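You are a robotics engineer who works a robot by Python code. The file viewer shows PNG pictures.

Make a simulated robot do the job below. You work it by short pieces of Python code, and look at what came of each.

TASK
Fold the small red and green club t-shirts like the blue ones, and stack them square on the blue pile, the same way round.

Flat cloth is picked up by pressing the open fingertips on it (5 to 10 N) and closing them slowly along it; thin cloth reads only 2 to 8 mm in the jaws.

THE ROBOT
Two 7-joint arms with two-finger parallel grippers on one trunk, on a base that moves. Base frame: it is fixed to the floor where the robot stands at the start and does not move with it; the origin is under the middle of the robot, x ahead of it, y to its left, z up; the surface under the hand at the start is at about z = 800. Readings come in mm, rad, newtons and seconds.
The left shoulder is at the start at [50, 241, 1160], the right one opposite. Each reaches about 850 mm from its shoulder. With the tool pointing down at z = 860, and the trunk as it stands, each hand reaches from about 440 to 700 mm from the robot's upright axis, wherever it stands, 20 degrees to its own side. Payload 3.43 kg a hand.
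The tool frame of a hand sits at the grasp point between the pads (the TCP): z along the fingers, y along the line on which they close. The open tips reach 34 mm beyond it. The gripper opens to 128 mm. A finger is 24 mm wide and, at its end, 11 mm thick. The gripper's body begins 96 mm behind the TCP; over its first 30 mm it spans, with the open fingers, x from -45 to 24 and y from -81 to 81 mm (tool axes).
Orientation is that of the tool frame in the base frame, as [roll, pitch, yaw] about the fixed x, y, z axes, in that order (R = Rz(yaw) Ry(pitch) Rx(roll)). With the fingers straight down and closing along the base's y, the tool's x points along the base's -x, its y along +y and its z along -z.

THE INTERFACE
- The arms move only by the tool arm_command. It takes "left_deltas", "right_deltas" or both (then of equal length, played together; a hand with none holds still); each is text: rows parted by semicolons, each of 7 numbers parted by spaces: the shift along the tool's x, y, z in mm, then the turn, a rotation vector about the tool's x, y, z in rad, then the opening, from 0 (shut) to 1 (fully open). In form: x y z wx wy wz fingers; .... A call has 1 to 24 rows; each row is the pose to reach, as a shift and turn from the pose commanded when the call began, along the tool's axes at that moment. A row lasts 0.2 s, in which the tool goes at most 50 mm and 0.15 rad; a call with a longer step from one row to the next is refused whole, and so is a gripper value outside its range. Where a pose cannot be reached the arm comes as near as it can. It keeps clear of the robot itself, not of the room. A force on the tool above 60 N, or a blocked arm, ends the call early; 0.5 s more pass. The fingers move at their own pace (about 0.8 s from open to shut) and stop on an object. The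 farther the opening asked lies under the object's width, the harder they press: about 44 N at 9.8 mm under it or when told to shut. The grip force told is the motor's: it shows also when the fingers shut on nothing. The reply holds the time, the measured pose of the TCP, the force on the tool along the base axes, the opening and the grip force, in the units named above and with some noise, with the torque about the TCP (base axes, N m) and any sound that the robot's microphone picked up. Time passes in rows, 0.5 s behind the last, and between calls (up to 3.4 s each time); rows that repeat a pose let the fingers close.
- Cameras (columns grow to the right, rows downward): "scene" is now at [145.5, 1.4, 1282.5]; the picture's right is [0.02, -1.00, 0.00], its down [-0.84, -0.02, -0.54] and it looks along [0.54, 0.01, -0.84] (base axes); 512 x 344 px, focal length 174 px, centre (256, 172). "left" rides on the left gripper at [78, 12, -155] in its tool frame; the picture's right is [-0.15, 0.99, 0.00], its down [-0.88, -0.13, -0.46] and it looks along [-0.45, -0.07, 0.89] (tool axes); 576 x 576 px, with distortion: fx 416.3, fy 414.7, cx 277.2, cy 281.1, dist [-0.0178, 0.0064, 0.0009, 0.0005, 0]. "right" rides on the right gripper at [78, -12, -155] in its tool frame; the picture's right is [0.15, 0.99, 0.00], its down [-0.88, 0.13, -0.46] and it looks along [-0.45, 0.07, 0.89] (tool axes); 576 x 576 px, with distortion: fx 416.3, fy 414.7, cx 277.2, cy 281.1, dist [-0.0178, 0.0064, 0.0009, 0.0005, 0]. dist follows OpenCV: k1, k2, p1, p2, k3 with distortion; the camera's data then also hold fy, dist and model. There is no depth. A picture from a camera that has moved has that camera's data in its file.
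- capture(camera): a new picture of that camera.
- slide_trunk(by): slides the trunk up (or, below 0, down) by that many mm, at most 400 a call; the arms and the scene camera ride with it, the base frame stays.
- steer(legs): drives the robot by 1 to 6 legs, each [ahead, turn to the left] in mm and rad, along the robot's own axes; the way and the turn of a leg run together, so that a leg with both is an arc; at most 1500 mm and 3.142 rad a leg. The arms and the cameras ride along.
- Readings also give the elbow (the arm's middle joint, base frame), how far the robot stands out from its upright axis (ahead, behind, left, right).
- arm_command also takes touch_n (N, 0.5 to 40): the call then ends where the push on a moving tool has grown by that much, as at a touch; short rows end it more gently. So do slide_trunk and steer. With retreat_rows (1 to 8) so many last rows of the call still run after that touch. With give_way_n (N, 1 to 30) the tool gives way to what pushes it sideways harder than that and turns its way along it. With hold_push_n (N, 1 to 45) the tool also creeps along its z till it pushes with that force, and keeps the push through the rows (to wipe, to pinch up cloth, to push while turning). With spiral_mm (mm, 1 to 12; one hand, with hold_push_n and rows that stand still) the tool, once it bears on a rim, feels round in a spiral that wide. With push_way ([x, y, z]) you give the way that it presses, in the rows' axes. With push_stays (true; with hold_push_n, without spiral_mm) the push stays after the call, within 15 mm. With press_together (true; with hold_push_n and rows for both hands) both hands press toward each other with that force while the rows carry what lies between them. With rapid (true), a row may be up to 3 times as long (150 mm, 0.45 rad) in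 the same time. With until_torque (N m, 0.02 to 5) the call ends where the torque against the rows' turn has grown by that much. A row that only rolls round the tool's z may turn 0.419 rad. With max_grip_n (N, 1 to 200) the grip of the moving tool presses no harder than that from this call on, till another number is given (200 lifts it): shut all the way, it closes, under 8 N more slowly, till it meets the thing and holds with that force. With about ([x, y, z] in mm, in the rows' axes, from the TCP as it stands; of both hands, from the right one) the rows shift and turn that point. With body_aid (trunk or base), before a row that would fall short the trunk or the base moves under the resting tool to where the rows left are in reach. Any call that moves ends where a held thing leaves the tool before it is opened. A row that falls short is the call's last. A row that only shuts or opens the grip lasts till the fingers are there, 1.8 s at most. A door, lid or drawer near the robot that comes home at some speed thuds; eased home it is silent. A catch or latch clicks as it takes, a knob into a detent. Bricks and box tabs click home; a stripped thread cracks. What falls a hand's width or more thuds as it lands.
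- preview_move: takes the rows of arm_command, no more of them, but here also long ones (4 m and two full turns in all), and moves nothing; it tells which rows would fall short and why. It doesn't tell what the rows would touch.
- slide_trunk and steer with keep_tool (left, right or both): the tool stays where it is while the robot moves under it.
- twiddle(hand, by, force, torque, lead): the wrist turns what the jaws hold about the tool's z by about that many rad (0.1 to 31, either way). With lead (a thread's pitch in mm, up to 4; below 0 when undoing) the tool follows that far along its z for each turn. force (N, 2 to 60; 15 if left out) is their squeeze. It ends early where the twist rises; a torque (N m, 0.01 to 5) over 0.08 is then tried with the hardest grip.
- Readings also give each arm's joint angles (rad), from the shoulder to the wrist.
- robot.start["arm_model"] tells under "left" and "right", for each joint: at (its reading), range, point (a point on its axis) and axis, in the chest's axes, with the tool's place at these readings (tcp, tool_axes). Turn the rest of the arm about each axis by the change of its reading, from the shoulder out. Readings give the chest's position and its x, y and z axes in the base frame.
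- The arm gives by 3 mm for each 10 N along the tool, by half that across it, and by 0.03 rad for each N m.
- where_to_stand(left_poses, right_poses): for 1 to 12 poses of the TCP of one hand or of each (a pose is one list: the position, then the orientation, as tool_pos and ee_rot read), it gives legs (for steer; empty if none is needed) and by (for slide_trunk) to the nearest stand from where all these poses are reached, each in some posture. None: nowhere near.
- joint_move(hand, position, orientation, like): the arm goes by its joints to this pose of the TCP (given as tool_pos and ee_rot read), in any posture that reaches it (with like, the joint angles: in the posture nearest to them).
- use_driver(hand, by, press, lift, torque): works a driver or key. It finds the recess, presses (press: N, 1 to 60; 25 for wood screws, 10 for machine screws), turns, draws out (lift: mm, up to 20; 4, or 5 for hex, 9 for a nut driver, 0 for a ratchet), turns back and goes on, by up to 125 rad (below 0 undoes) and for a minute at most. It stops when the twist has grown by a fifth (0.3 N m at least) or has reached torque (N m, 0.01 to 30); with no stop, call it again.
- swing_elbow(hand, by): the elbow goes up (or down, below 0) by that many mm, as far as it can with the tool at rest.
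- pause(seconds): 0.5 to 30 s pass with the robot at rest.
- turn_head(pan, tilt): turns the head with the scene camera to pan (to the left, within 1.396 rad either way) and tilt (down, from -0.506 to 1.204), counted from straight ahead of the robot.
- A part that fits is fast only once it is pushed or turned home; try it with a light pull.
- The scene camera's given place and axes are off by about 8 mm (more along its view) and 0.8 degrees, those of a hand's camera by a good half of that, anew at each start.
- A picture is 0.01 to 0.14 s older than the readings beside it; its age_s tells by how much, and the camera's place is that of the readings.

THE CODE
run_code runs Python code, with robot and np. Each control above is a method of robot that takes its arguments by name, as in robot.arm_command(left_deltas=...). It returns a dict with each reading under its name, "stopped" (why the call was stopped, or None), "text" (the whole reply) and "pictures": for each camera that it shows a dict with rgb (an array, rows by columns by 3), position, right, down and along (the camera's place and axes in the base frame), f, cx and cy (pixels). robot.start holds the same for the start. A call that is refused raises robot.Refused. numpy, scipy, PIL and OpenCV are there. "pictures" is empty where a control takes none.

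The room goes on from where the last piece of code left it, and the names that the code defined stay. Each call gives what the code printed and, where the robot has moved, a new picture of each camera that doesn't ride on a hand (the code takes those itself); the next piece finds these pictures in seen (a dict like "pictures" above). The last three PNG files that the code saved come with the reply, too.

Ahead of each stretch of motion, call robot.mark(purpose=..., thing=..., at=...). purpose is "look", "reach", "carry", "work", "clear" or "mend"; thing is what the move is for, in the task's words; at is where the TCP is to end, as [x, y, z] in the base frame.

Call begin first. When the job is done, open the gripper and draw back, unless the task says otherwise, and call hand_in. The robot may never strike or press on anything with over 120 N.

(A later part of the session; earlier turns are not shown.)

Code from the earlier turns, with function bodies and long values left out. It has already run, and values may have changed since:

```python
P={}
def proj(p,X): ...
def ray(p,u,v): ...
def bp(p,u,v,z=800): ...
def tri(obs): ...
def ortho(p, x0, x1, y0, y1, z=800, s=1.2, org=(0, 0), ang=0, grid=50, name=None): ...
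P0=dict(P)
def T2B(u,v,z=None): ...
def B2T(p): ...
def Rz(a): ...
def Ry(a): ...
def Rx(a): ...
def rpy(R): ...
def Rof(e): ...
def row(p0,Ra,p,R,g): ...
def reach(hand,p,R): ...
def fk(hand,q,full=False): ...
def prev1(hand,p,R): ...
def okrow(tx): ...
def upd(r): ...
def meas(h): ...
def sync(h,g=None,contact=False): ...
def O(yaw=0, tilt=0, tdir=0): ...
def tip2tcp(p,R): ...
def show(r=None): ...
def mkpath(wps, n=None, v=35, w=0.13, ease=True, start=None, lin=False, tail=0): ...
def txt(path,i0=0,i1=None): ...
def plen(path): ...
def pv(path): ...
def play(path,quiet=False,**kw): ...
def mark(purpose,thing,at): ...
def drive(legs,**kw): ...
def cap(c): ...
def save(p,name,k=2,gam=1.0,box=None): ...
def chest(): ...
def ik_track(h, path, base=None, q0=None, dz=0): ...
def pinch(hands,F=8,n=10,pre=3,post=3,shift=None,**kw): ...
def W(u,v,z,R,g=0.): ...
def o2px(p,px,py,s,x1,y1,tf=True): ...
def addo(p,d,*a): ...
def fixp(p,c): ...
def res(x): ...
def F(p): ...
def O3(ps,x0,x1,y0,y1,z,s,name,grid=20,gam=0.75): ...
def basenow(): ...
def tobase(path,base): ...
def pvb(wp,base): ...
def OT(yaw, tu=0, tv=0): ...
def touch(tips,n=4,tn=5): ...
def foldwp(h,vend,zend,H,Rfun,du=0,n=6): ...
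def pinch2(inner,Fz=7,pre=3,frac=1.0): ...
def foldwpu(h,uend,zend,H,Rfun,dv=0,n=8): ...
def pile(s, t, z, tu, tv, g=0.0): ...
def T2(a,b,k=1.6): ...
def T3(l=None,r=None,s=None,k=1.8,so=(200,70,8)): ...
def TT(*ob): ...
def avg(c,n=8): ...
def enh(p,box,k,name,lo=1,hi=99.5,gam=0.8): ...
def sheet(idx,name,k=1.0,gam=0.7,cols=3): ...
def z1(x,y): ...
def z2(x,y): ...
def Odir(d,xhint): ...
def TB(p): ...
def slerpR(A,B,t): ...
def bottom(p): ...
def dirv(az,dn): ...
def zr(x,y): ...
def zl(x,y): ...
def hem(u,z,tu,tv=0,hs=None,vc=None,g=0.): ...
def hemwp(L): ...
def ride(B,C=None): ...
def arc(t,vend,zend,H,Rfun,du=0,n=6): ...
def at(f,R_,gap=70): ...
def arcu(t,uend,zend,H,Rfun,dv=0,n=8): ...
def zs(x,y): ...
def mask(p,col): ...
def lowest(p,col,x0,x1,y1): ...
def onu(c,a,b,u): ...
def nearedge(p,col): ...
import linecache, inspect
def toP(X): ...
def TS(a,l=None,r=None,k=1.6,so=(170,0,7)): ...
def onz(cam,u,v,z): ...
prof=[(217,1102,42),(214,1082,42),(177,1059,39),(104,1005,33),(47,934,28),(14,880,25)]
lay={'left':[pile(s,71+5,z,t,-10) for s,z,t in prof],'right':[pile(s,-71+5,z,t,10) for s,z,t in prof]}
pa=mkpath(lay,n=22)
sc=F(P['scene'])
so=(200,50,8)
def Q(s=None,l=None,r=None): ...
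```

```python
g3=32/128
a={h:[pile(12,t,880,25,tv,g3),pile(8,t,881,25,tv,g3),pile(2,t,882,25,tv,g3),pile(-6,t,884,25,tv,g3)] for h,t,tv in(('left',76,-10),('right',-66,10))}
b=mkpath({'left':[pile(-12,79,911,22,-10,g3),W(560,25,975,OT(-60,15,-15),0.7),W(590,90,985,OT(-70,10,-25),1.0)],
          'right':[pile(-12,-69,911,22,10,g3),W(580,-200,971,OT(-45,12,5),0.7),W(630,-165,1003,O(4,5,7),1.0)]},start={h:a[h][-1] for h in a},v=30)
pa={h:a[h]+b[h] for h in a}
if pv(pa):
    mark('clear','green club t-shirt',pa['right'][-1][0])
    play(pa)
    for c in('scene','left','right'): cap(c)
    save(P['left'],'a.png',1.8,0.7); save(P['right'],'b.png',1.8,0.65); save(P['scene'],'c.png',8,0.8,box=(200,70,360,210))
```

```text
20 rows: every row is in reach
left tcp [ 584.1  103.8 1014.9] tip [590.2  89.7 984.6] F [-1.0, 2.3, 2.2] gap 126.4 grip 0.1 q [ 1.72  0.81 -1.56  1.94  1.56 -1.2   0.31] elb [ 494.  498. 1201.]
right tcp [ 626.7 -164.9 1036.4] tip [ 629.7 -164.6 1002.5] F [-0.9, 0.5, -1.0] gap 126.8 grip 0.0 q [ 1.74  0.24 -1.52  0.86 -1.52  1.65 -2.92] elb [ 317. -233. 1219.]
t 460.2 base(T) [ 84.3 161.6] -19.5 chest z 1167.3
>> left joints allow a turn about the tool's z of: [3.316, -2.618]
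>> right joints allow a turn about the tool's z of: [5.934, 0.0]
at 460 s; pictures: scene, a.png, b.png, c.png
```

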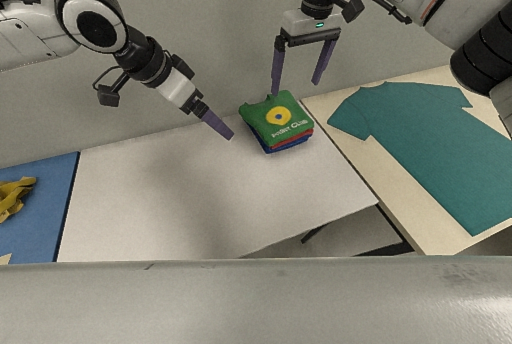

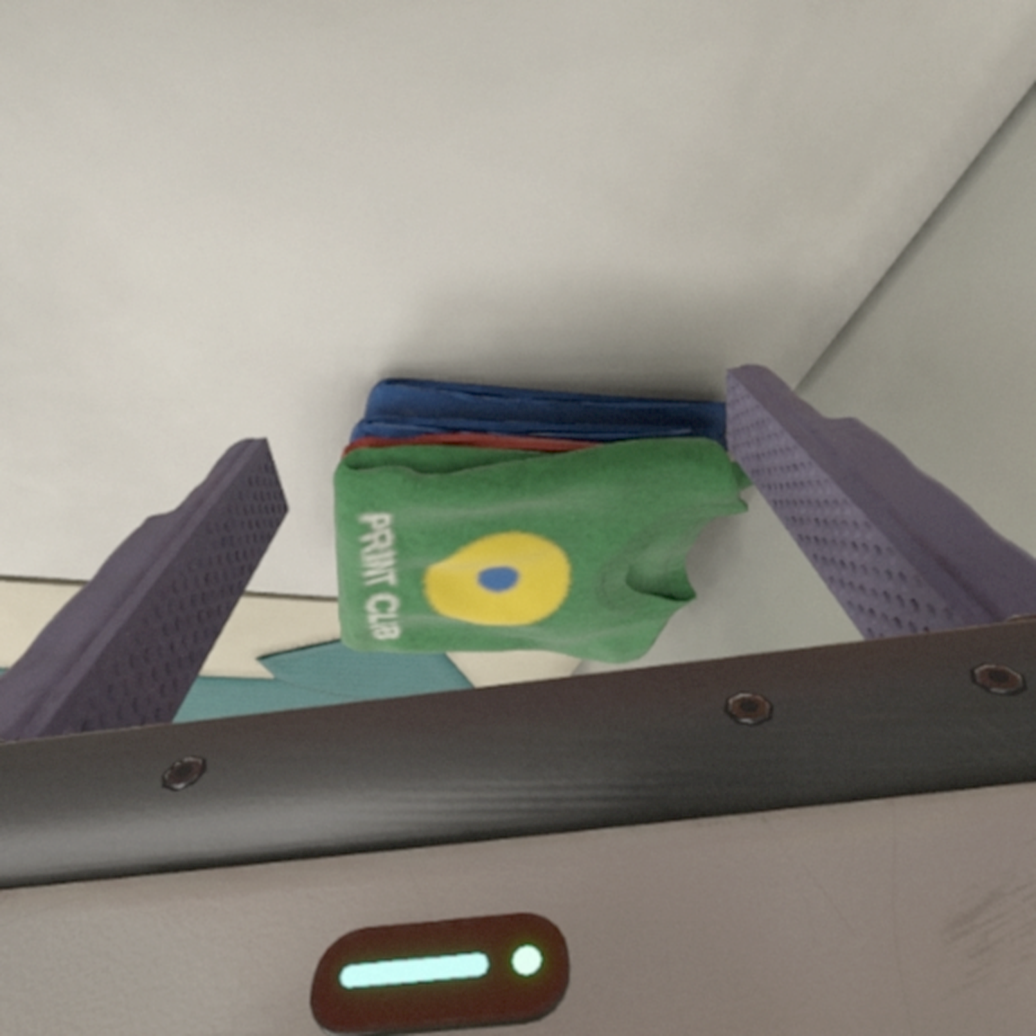

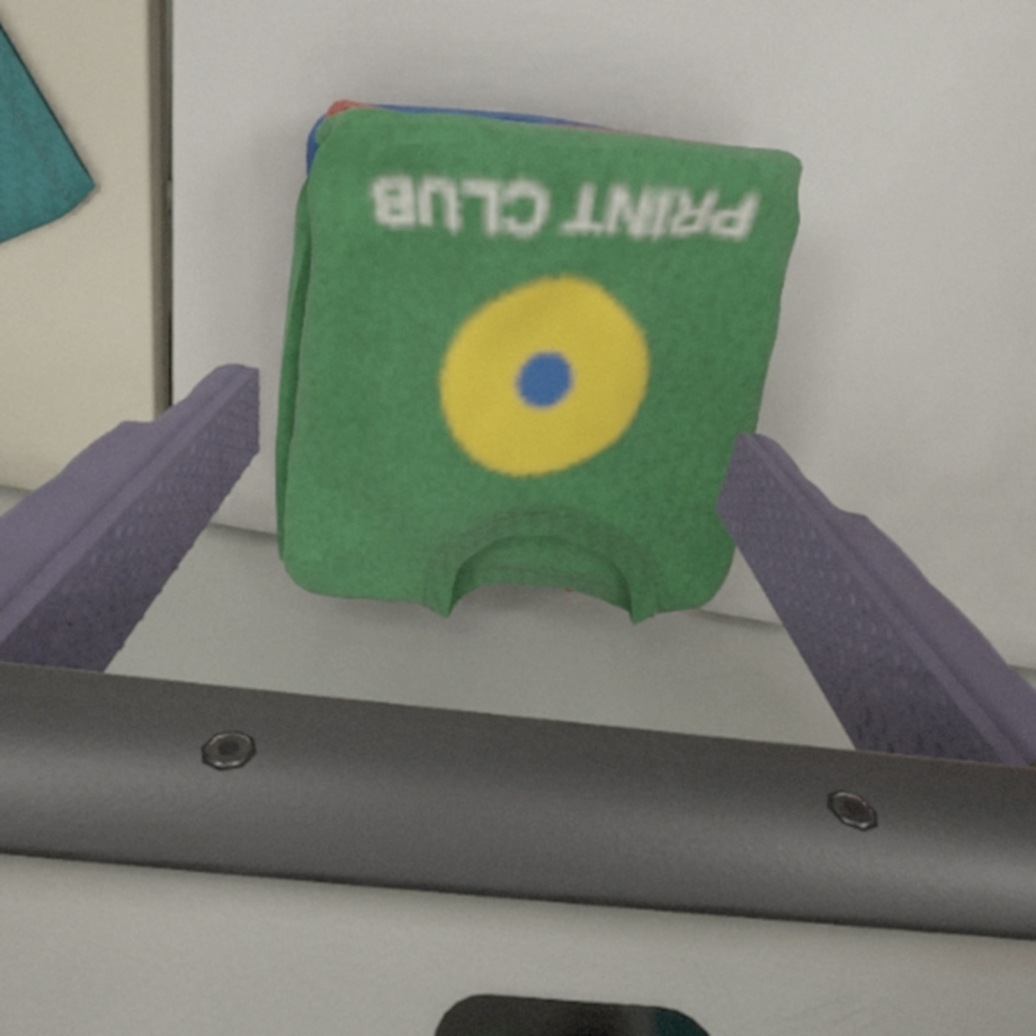

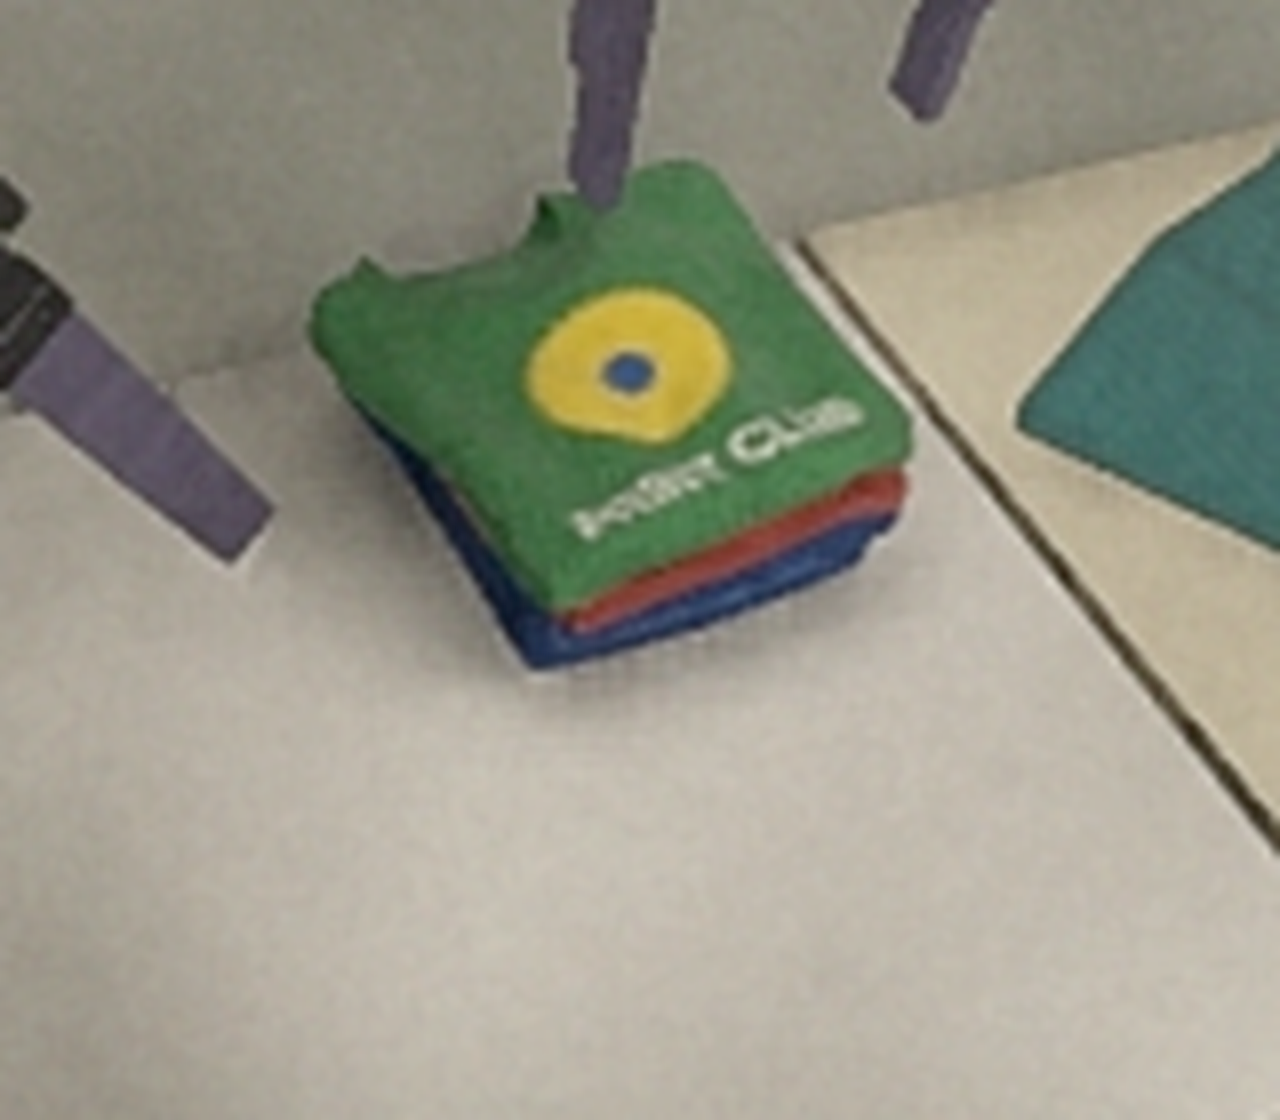

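```python
lc=F(P['left']); rc=F(P['right']); sc=F(P['scene'])
def T4(l=None,r=None,s=None,k=1.8,so=(200,70,8)):
    ob=[]
    if l: ob.append((lc,(l[0]+.5)/k-.5,(l[1]+.5)/k-.5))
    if r: ob.append((rc,(r[0]+.5)/k-.5,(r[1]+.5)/k-.5))
    if s: ob.append((sc,so[0]+(s[0]+.5)/so[2]-.5,so[1]+(s[1]+.5)/so[2]-.5))
    X,e=tri(ob); X=B2T(X); return X.round(),toP(X),round(float(np.abs(np.array(e)).max()),1)
print('dot',T4((498,578),(545,379),(628,372)))
print('near-left',T4((338,464),(798,155),(560,603)))
print('near-right',T4((345,645),(335,114),(910,455)))
print('spike L',T4((746,507),(638,624),(365,258)))
print('spike R',T4((696,598),(446,617),(543,195)))
print('far-left',T4((722,445),(722,585),(312,325)))
print('far-right',T4((635,658),(292,582),(695,163)))
print('P',T4((388,515),(748,236),(575,515)))
print('B',T4((392,638),(378,222),(850,400)))
print('neck front',T4((626,577),(538,535)))
print('blue near-left',T4((385,380),None,(535,668)))
O3([P['right'],P['left']],520,850,-300,10,882,2.3,'a.png',grid=20,gam=0.7)
save(P['left'],'b.png',5.5,0.6,box=(170,195,440,380))
save(P['right'],'c.png',4,0.6,box=(130,40,470,360))
```

```text
dot (array([ 654., -138.,  886.]), array([ 91.,  10., 886.]), 0.5)
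near-left (array([552., -64., 871.]), array([ -2.,  96., 871.]), 1.5)
near-right (array([ 571., -234.,  885.]), array([ -3., -76., 885.]), 2.5)
spike L (array([781., -56., 879.]), array([227.,  76., 879.]), 1.0)
spike R (array([ 798., -156.,  880.]), array([232., -25., 880.]), 0.9)
far-left (array([750., -18., 872.]), array([201., 117., 872.]), 3.2)
far-right (array([ 786., -235.,  887.]), array([ 210., -102.,  887.]), 0.1)
P (array([580., -79., 890.]), array([ 24.,  78., 890.]), 1.0)
B (array([ 602., -216.,  891.]), array([ 30., -61., 891.]), 4.8)
neck front (array([ 732., -122.,  889.]), array([170.,  16., 889.]), 0.7)
blue near-left (array([575., -66., 802.]), array([ 21.,  91., 802.]), 0.1)
at 460 s; pictures: a.png, b.png, c.png
```

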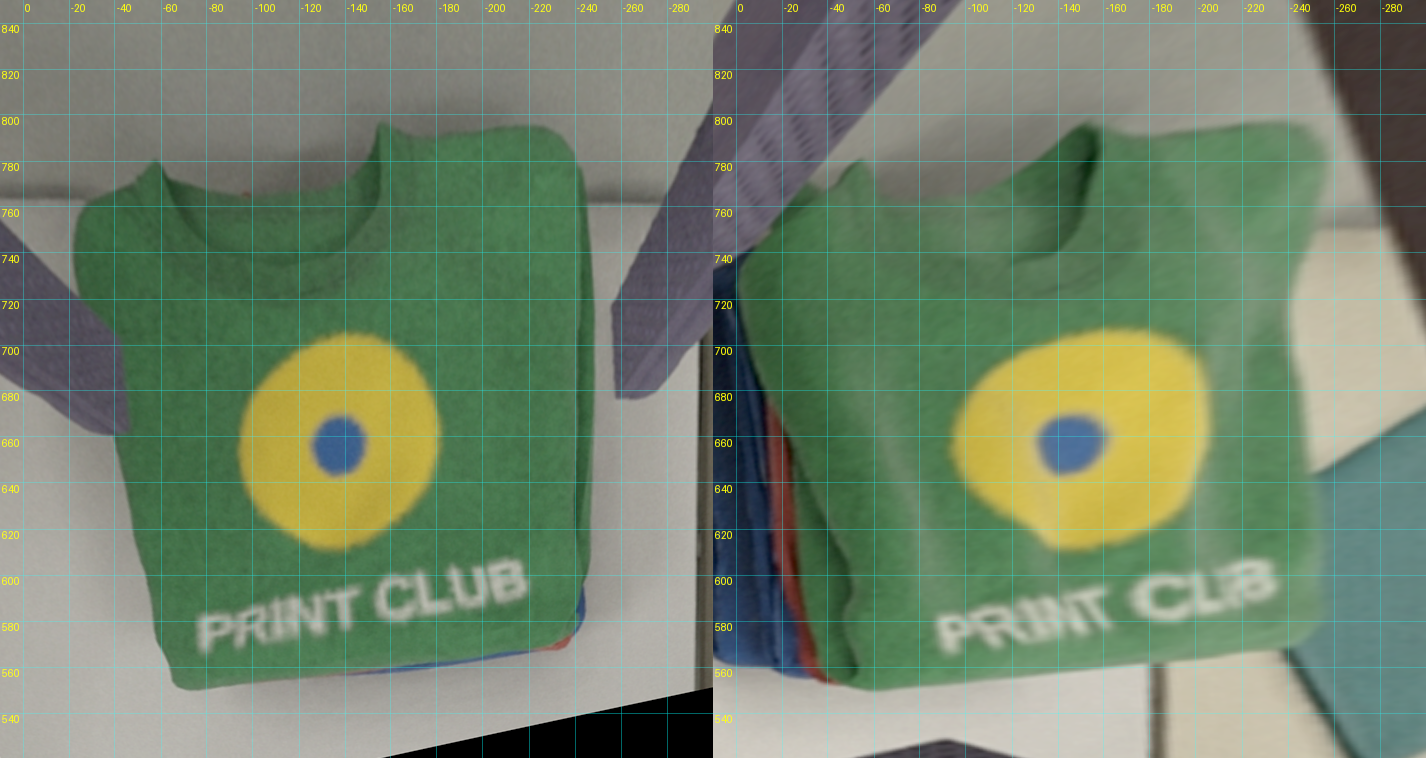

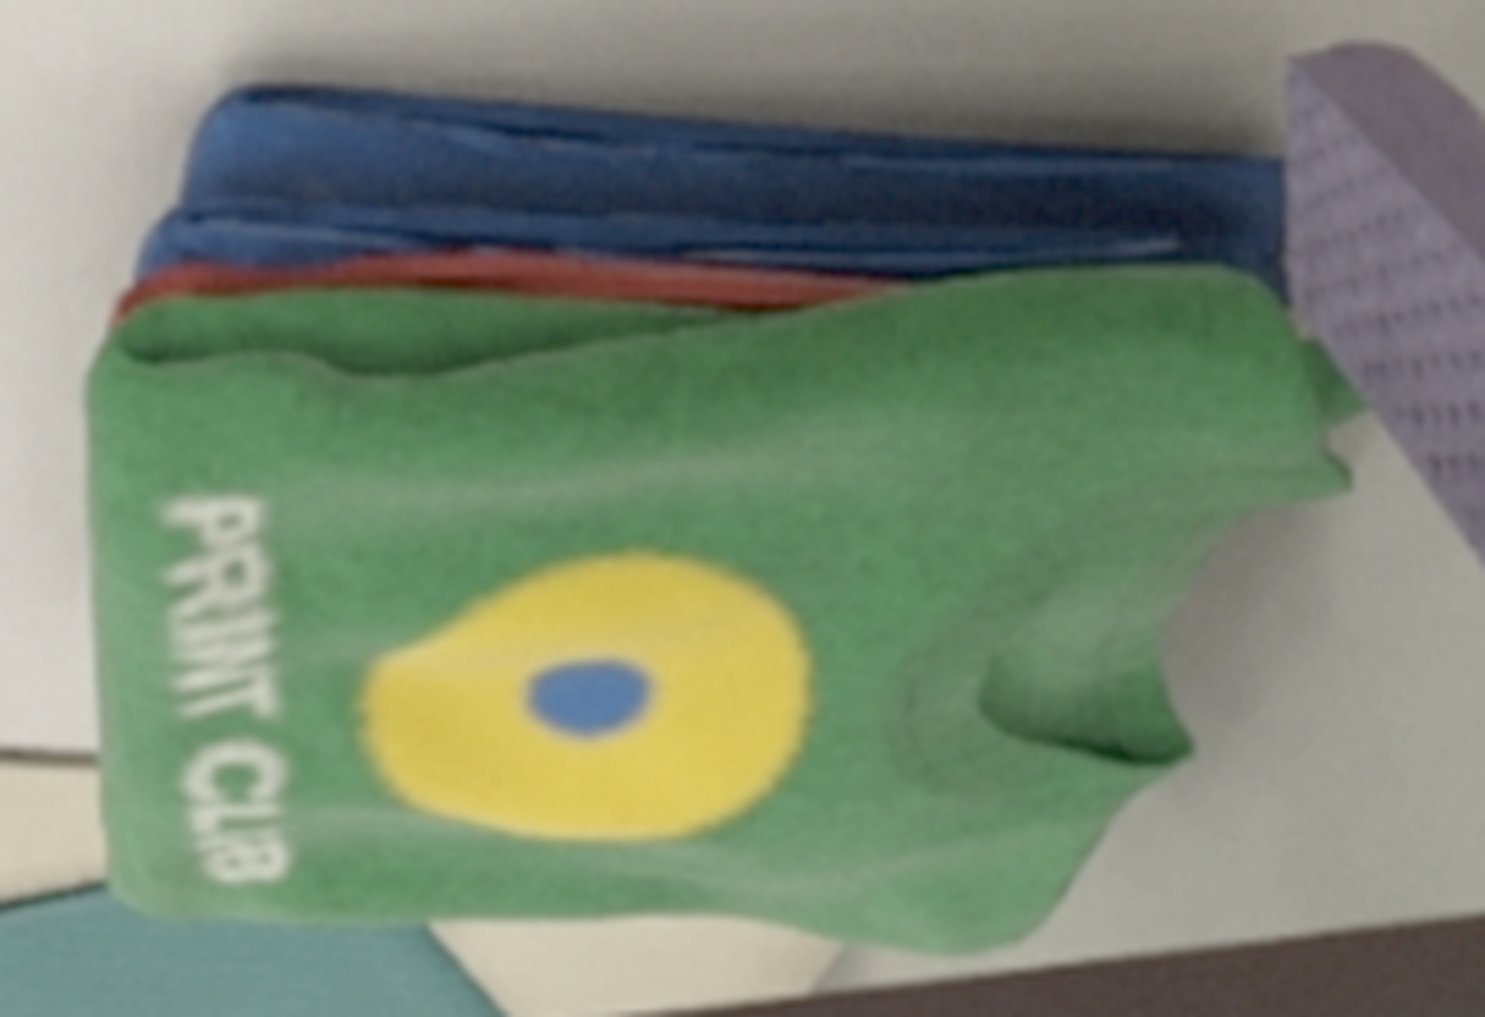

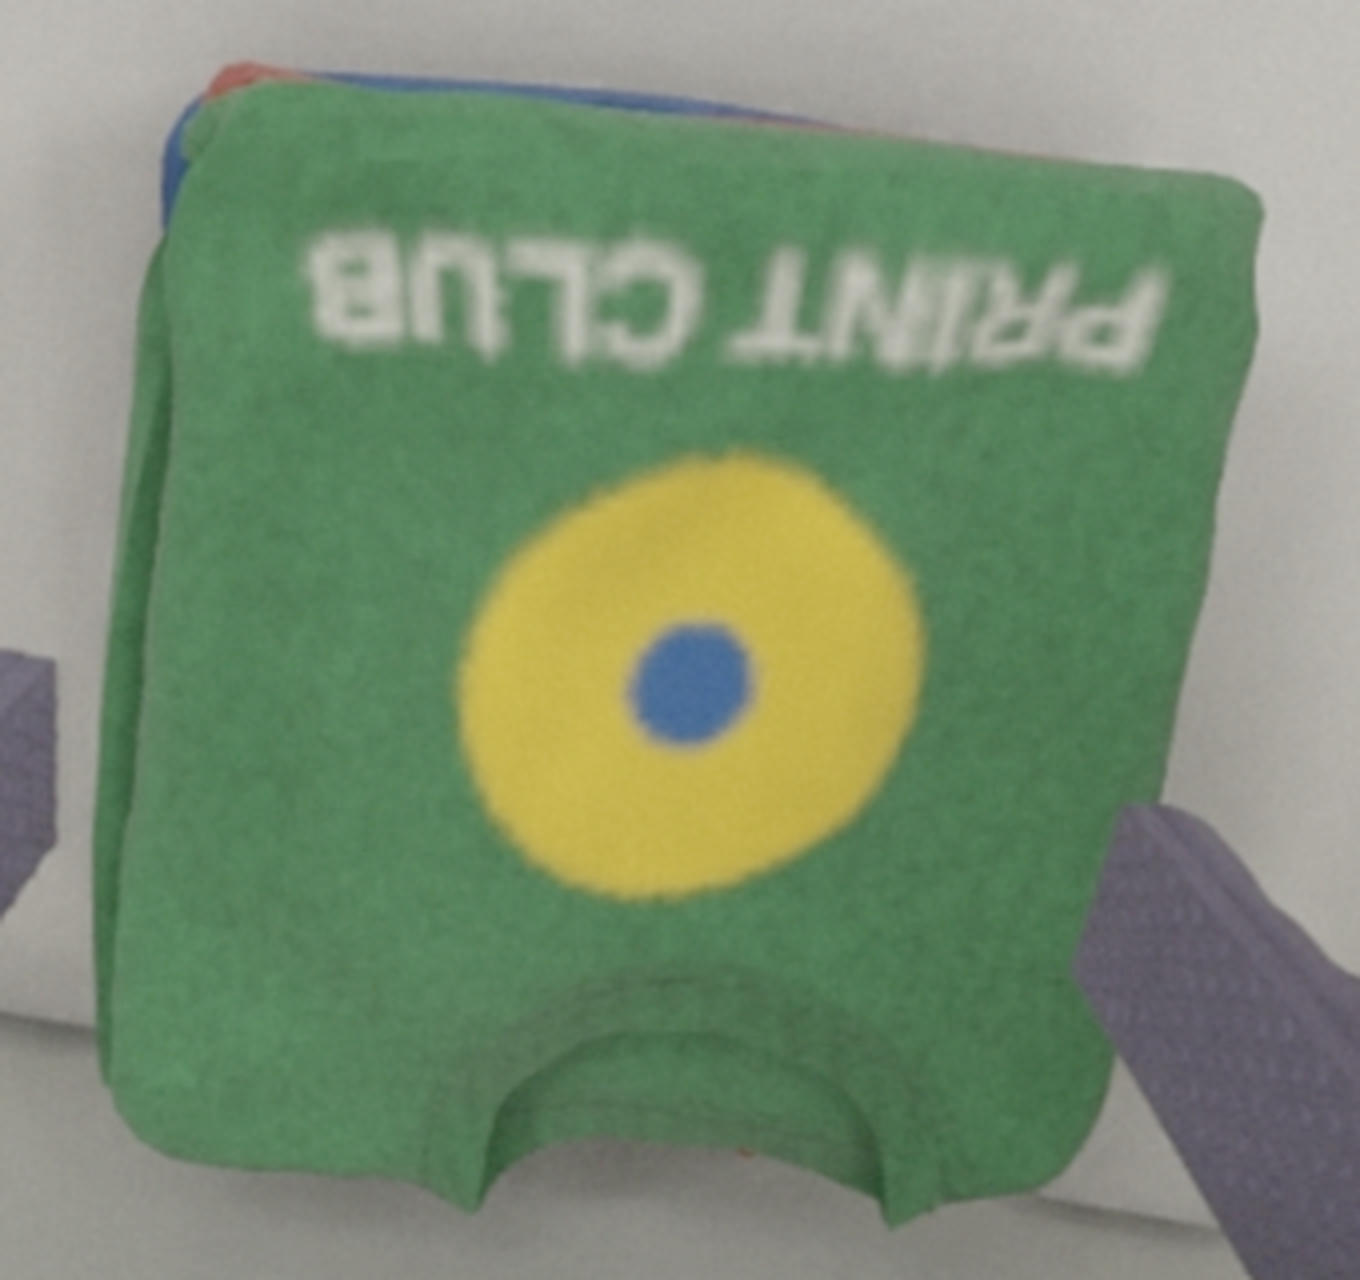

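```python
cap('scene')
O3([P0['scene'],P['scene']],480,860,-320,20,803,2.1,'a.png',grid=20,gam=0.7)
O3([P0['scene'],P['scene']],250,860,-950,1100,800,0.42,'b.png',grid=100,gam=0.8)
save(P0['scene'],'c.png',3,0.8)
```

```text
at 460 s; pictures: a.png, b.png, c.png
```

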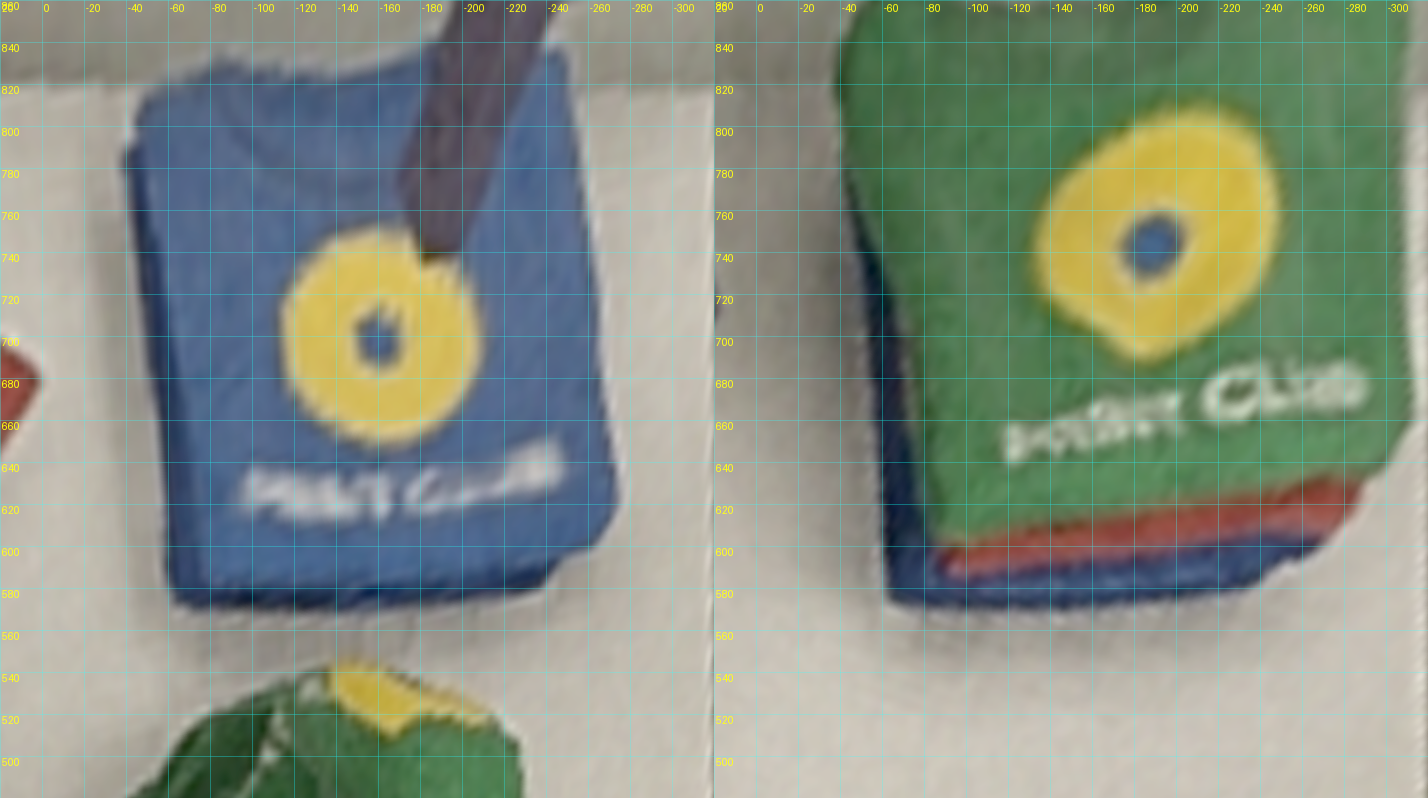

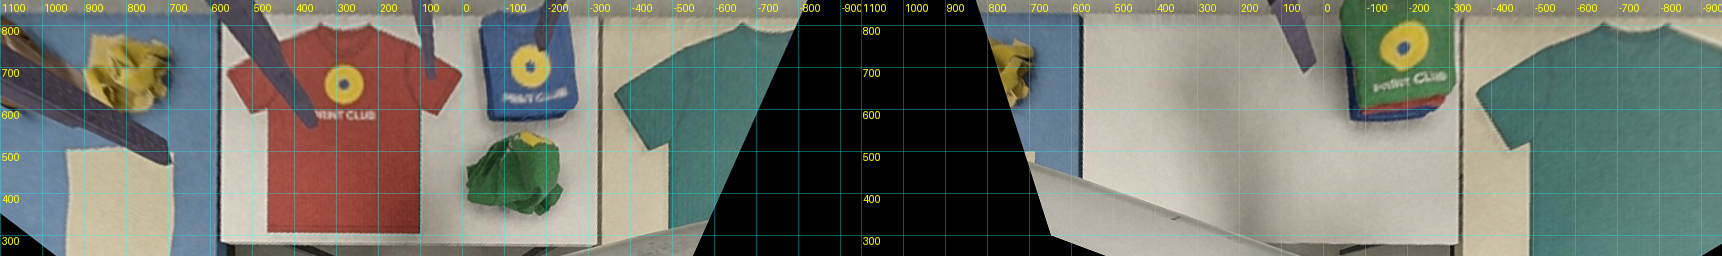

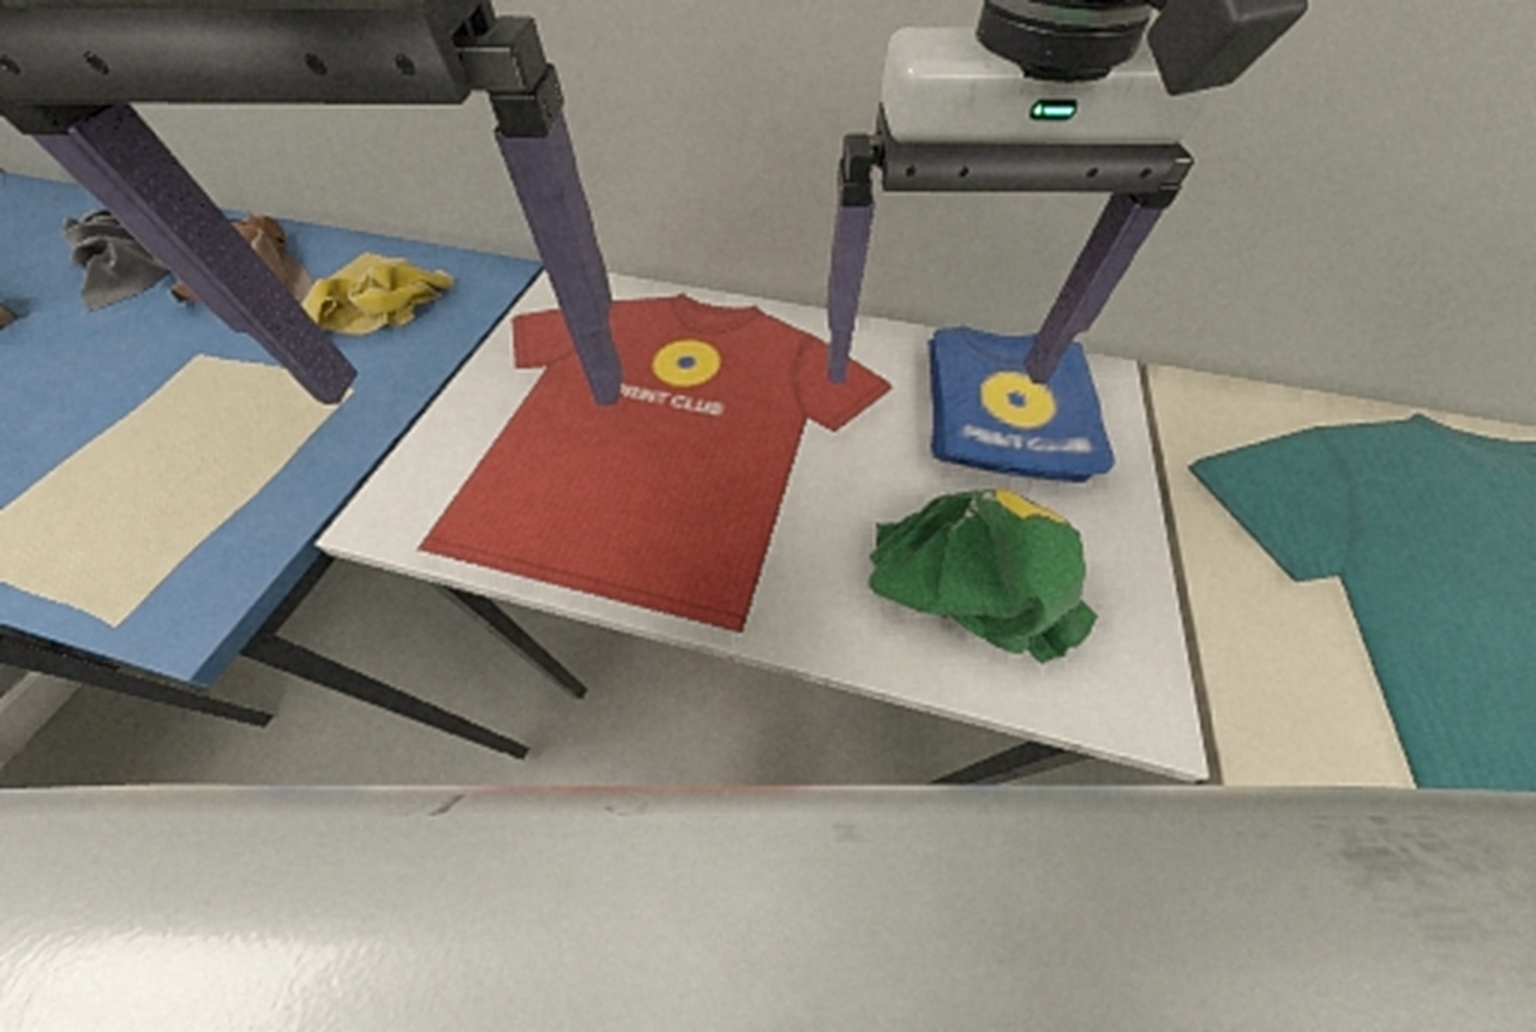

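```python
pa=mkpath({'right':[W(470,-190,1020,O(-15,0),1.0)],'left':[W(490,170,1010,OT(-55,5,-15),1.0)]},v=32)
if pv(pa):
    mark('clear','the stacked club t-shirts',pa['right'][-1][0])
    play(pa)
    for c in('scene','left','right'): cap(c)
    save(P['left'],'a.png',1.8,0.7); save(P['right'],'b.png',1.8,0.65); save(P['scene'],'c.png',8,0.8,box=(200,70,360,210))
```

```text
7 rows: every row is in reach
left tcp [ 486.9  178.6 1042.8] tip [ 489.9  169.9 1010.1] F [-0.8, 3.3, 1.6] gap 126.4 grip 0.0 q [ 1.88  0.95 -1.53  2.22  1.79 -1.44  0.7 ] elb [ 468.  536. 1227.]
right tcp [ 469.6 -189.8 1054.2] tip [ 469.7 -189.7 1020.2] F [0.2, -1.1, -0.8] gap 126.8 grip 0.1 q [ 1.81  0.71 -1.51  1.62 -1.38  1.77 -2.29] elb [ 215. -339. 1226.]
t 462.1 base(T) [ 84.3 161.6] -19.5 chest z 1166.7
>> left joints allow a turn about the tool's z of: [3.665, -2.269]
>> right joints allow a turn about the tool's z of: [5.411, -0.698]
at 462 s; pictures: scene, a.png, b.png, c.png
```

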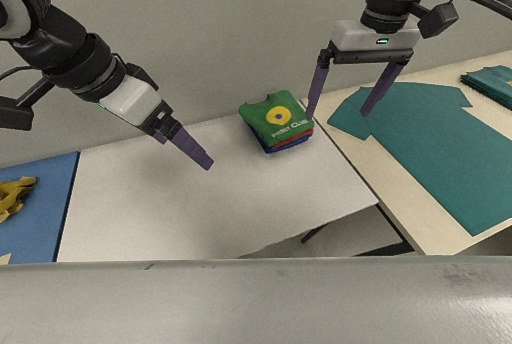

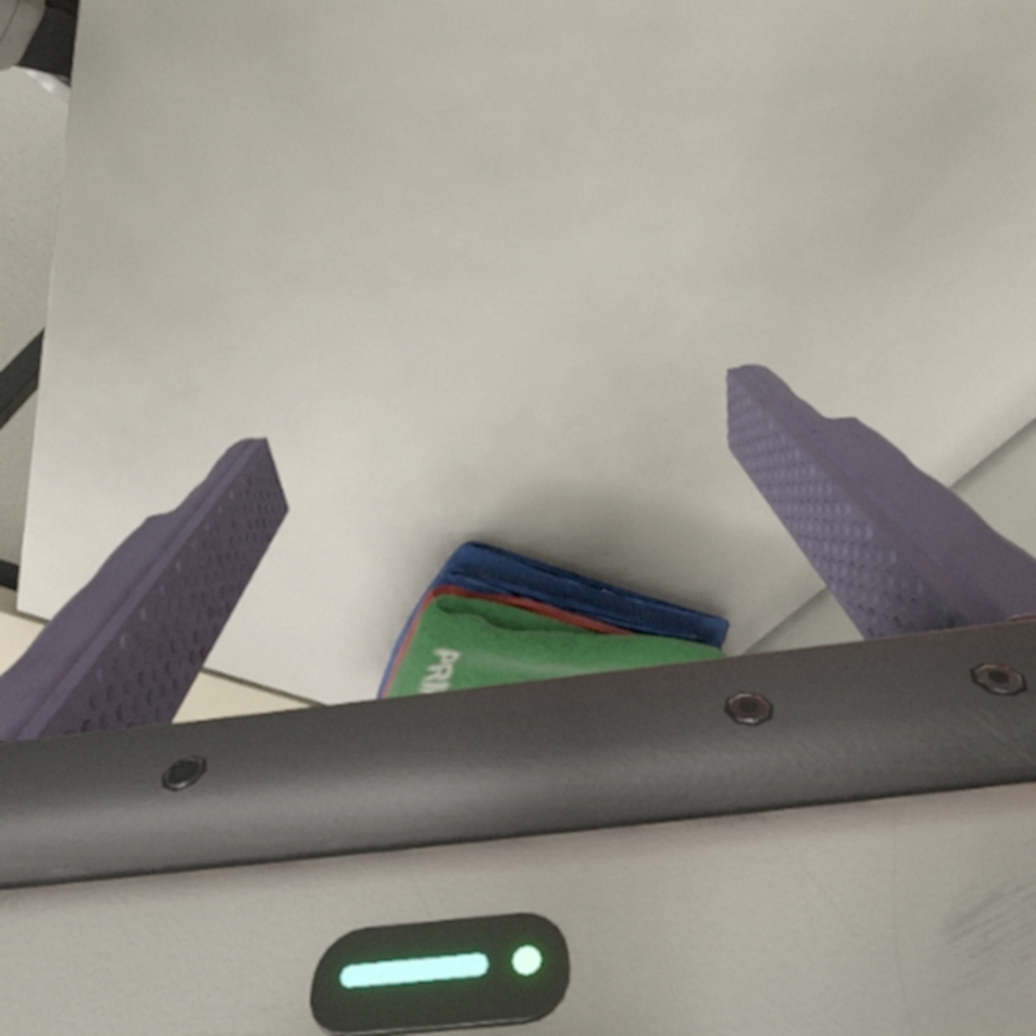

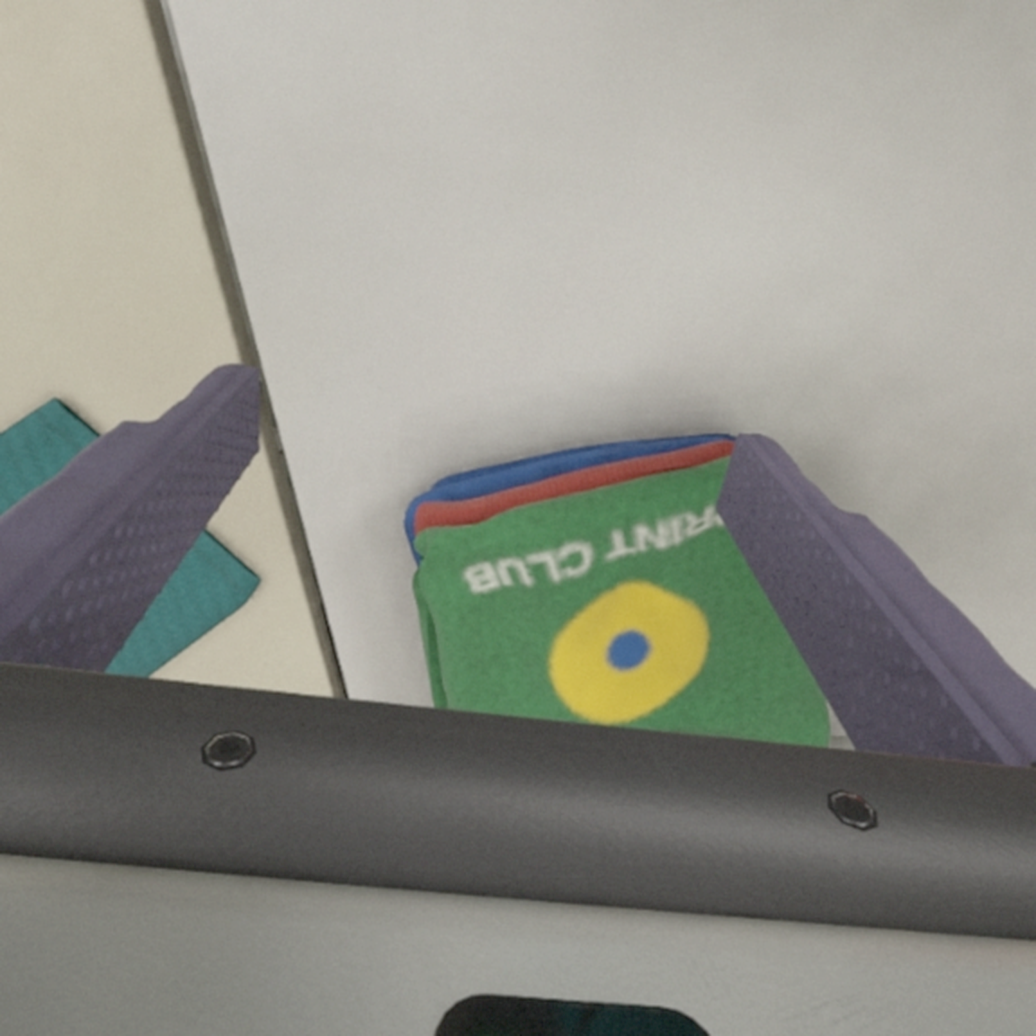

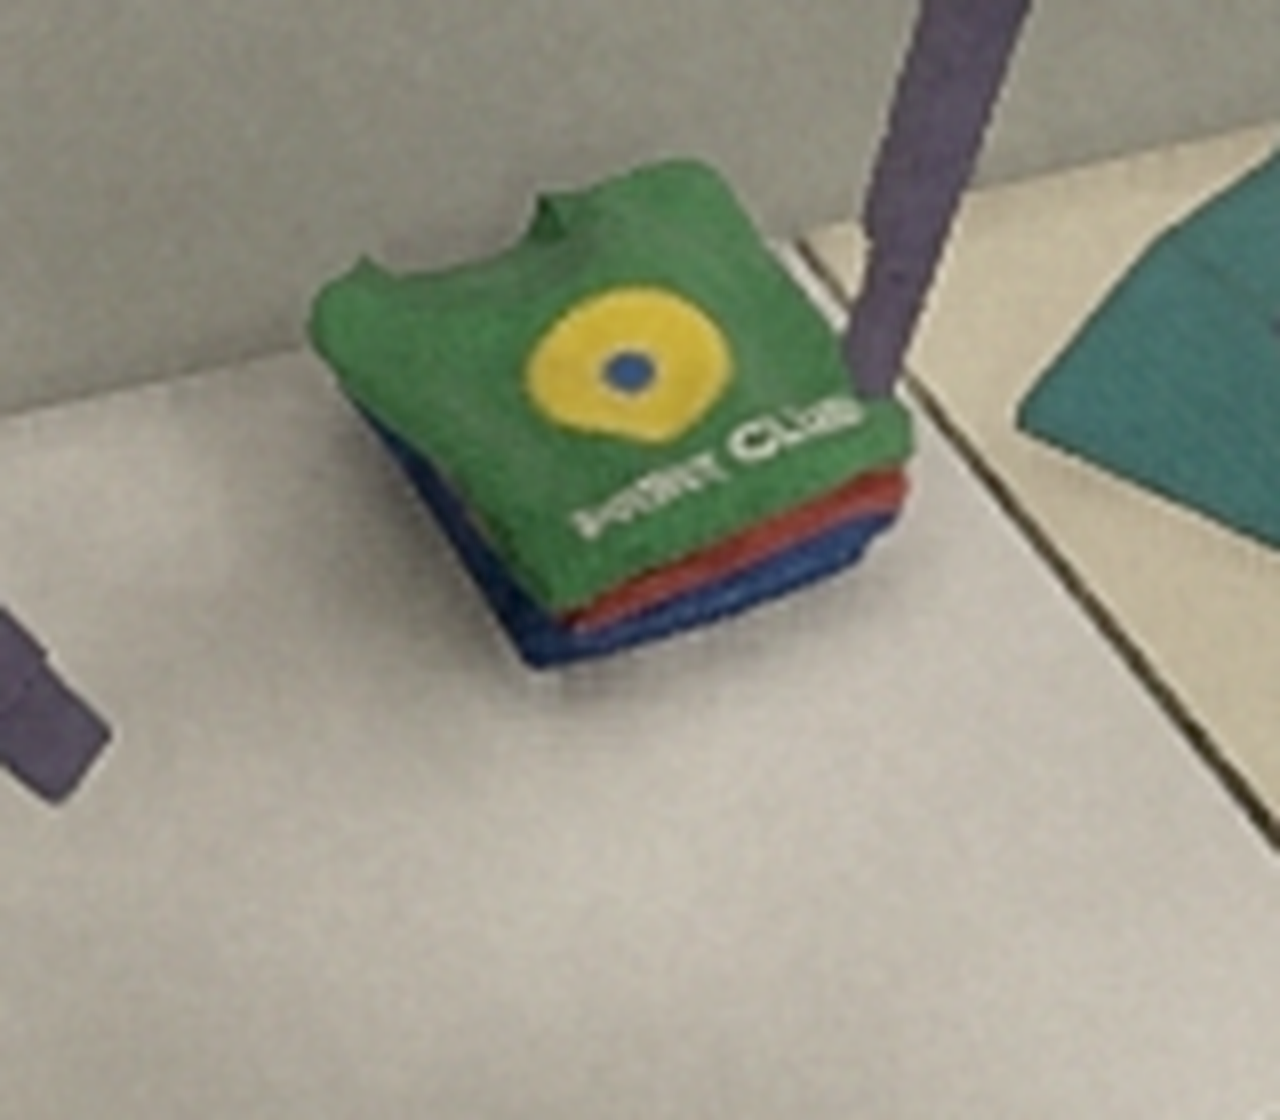

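Request:
hand_in()

```text
Handed in.
```

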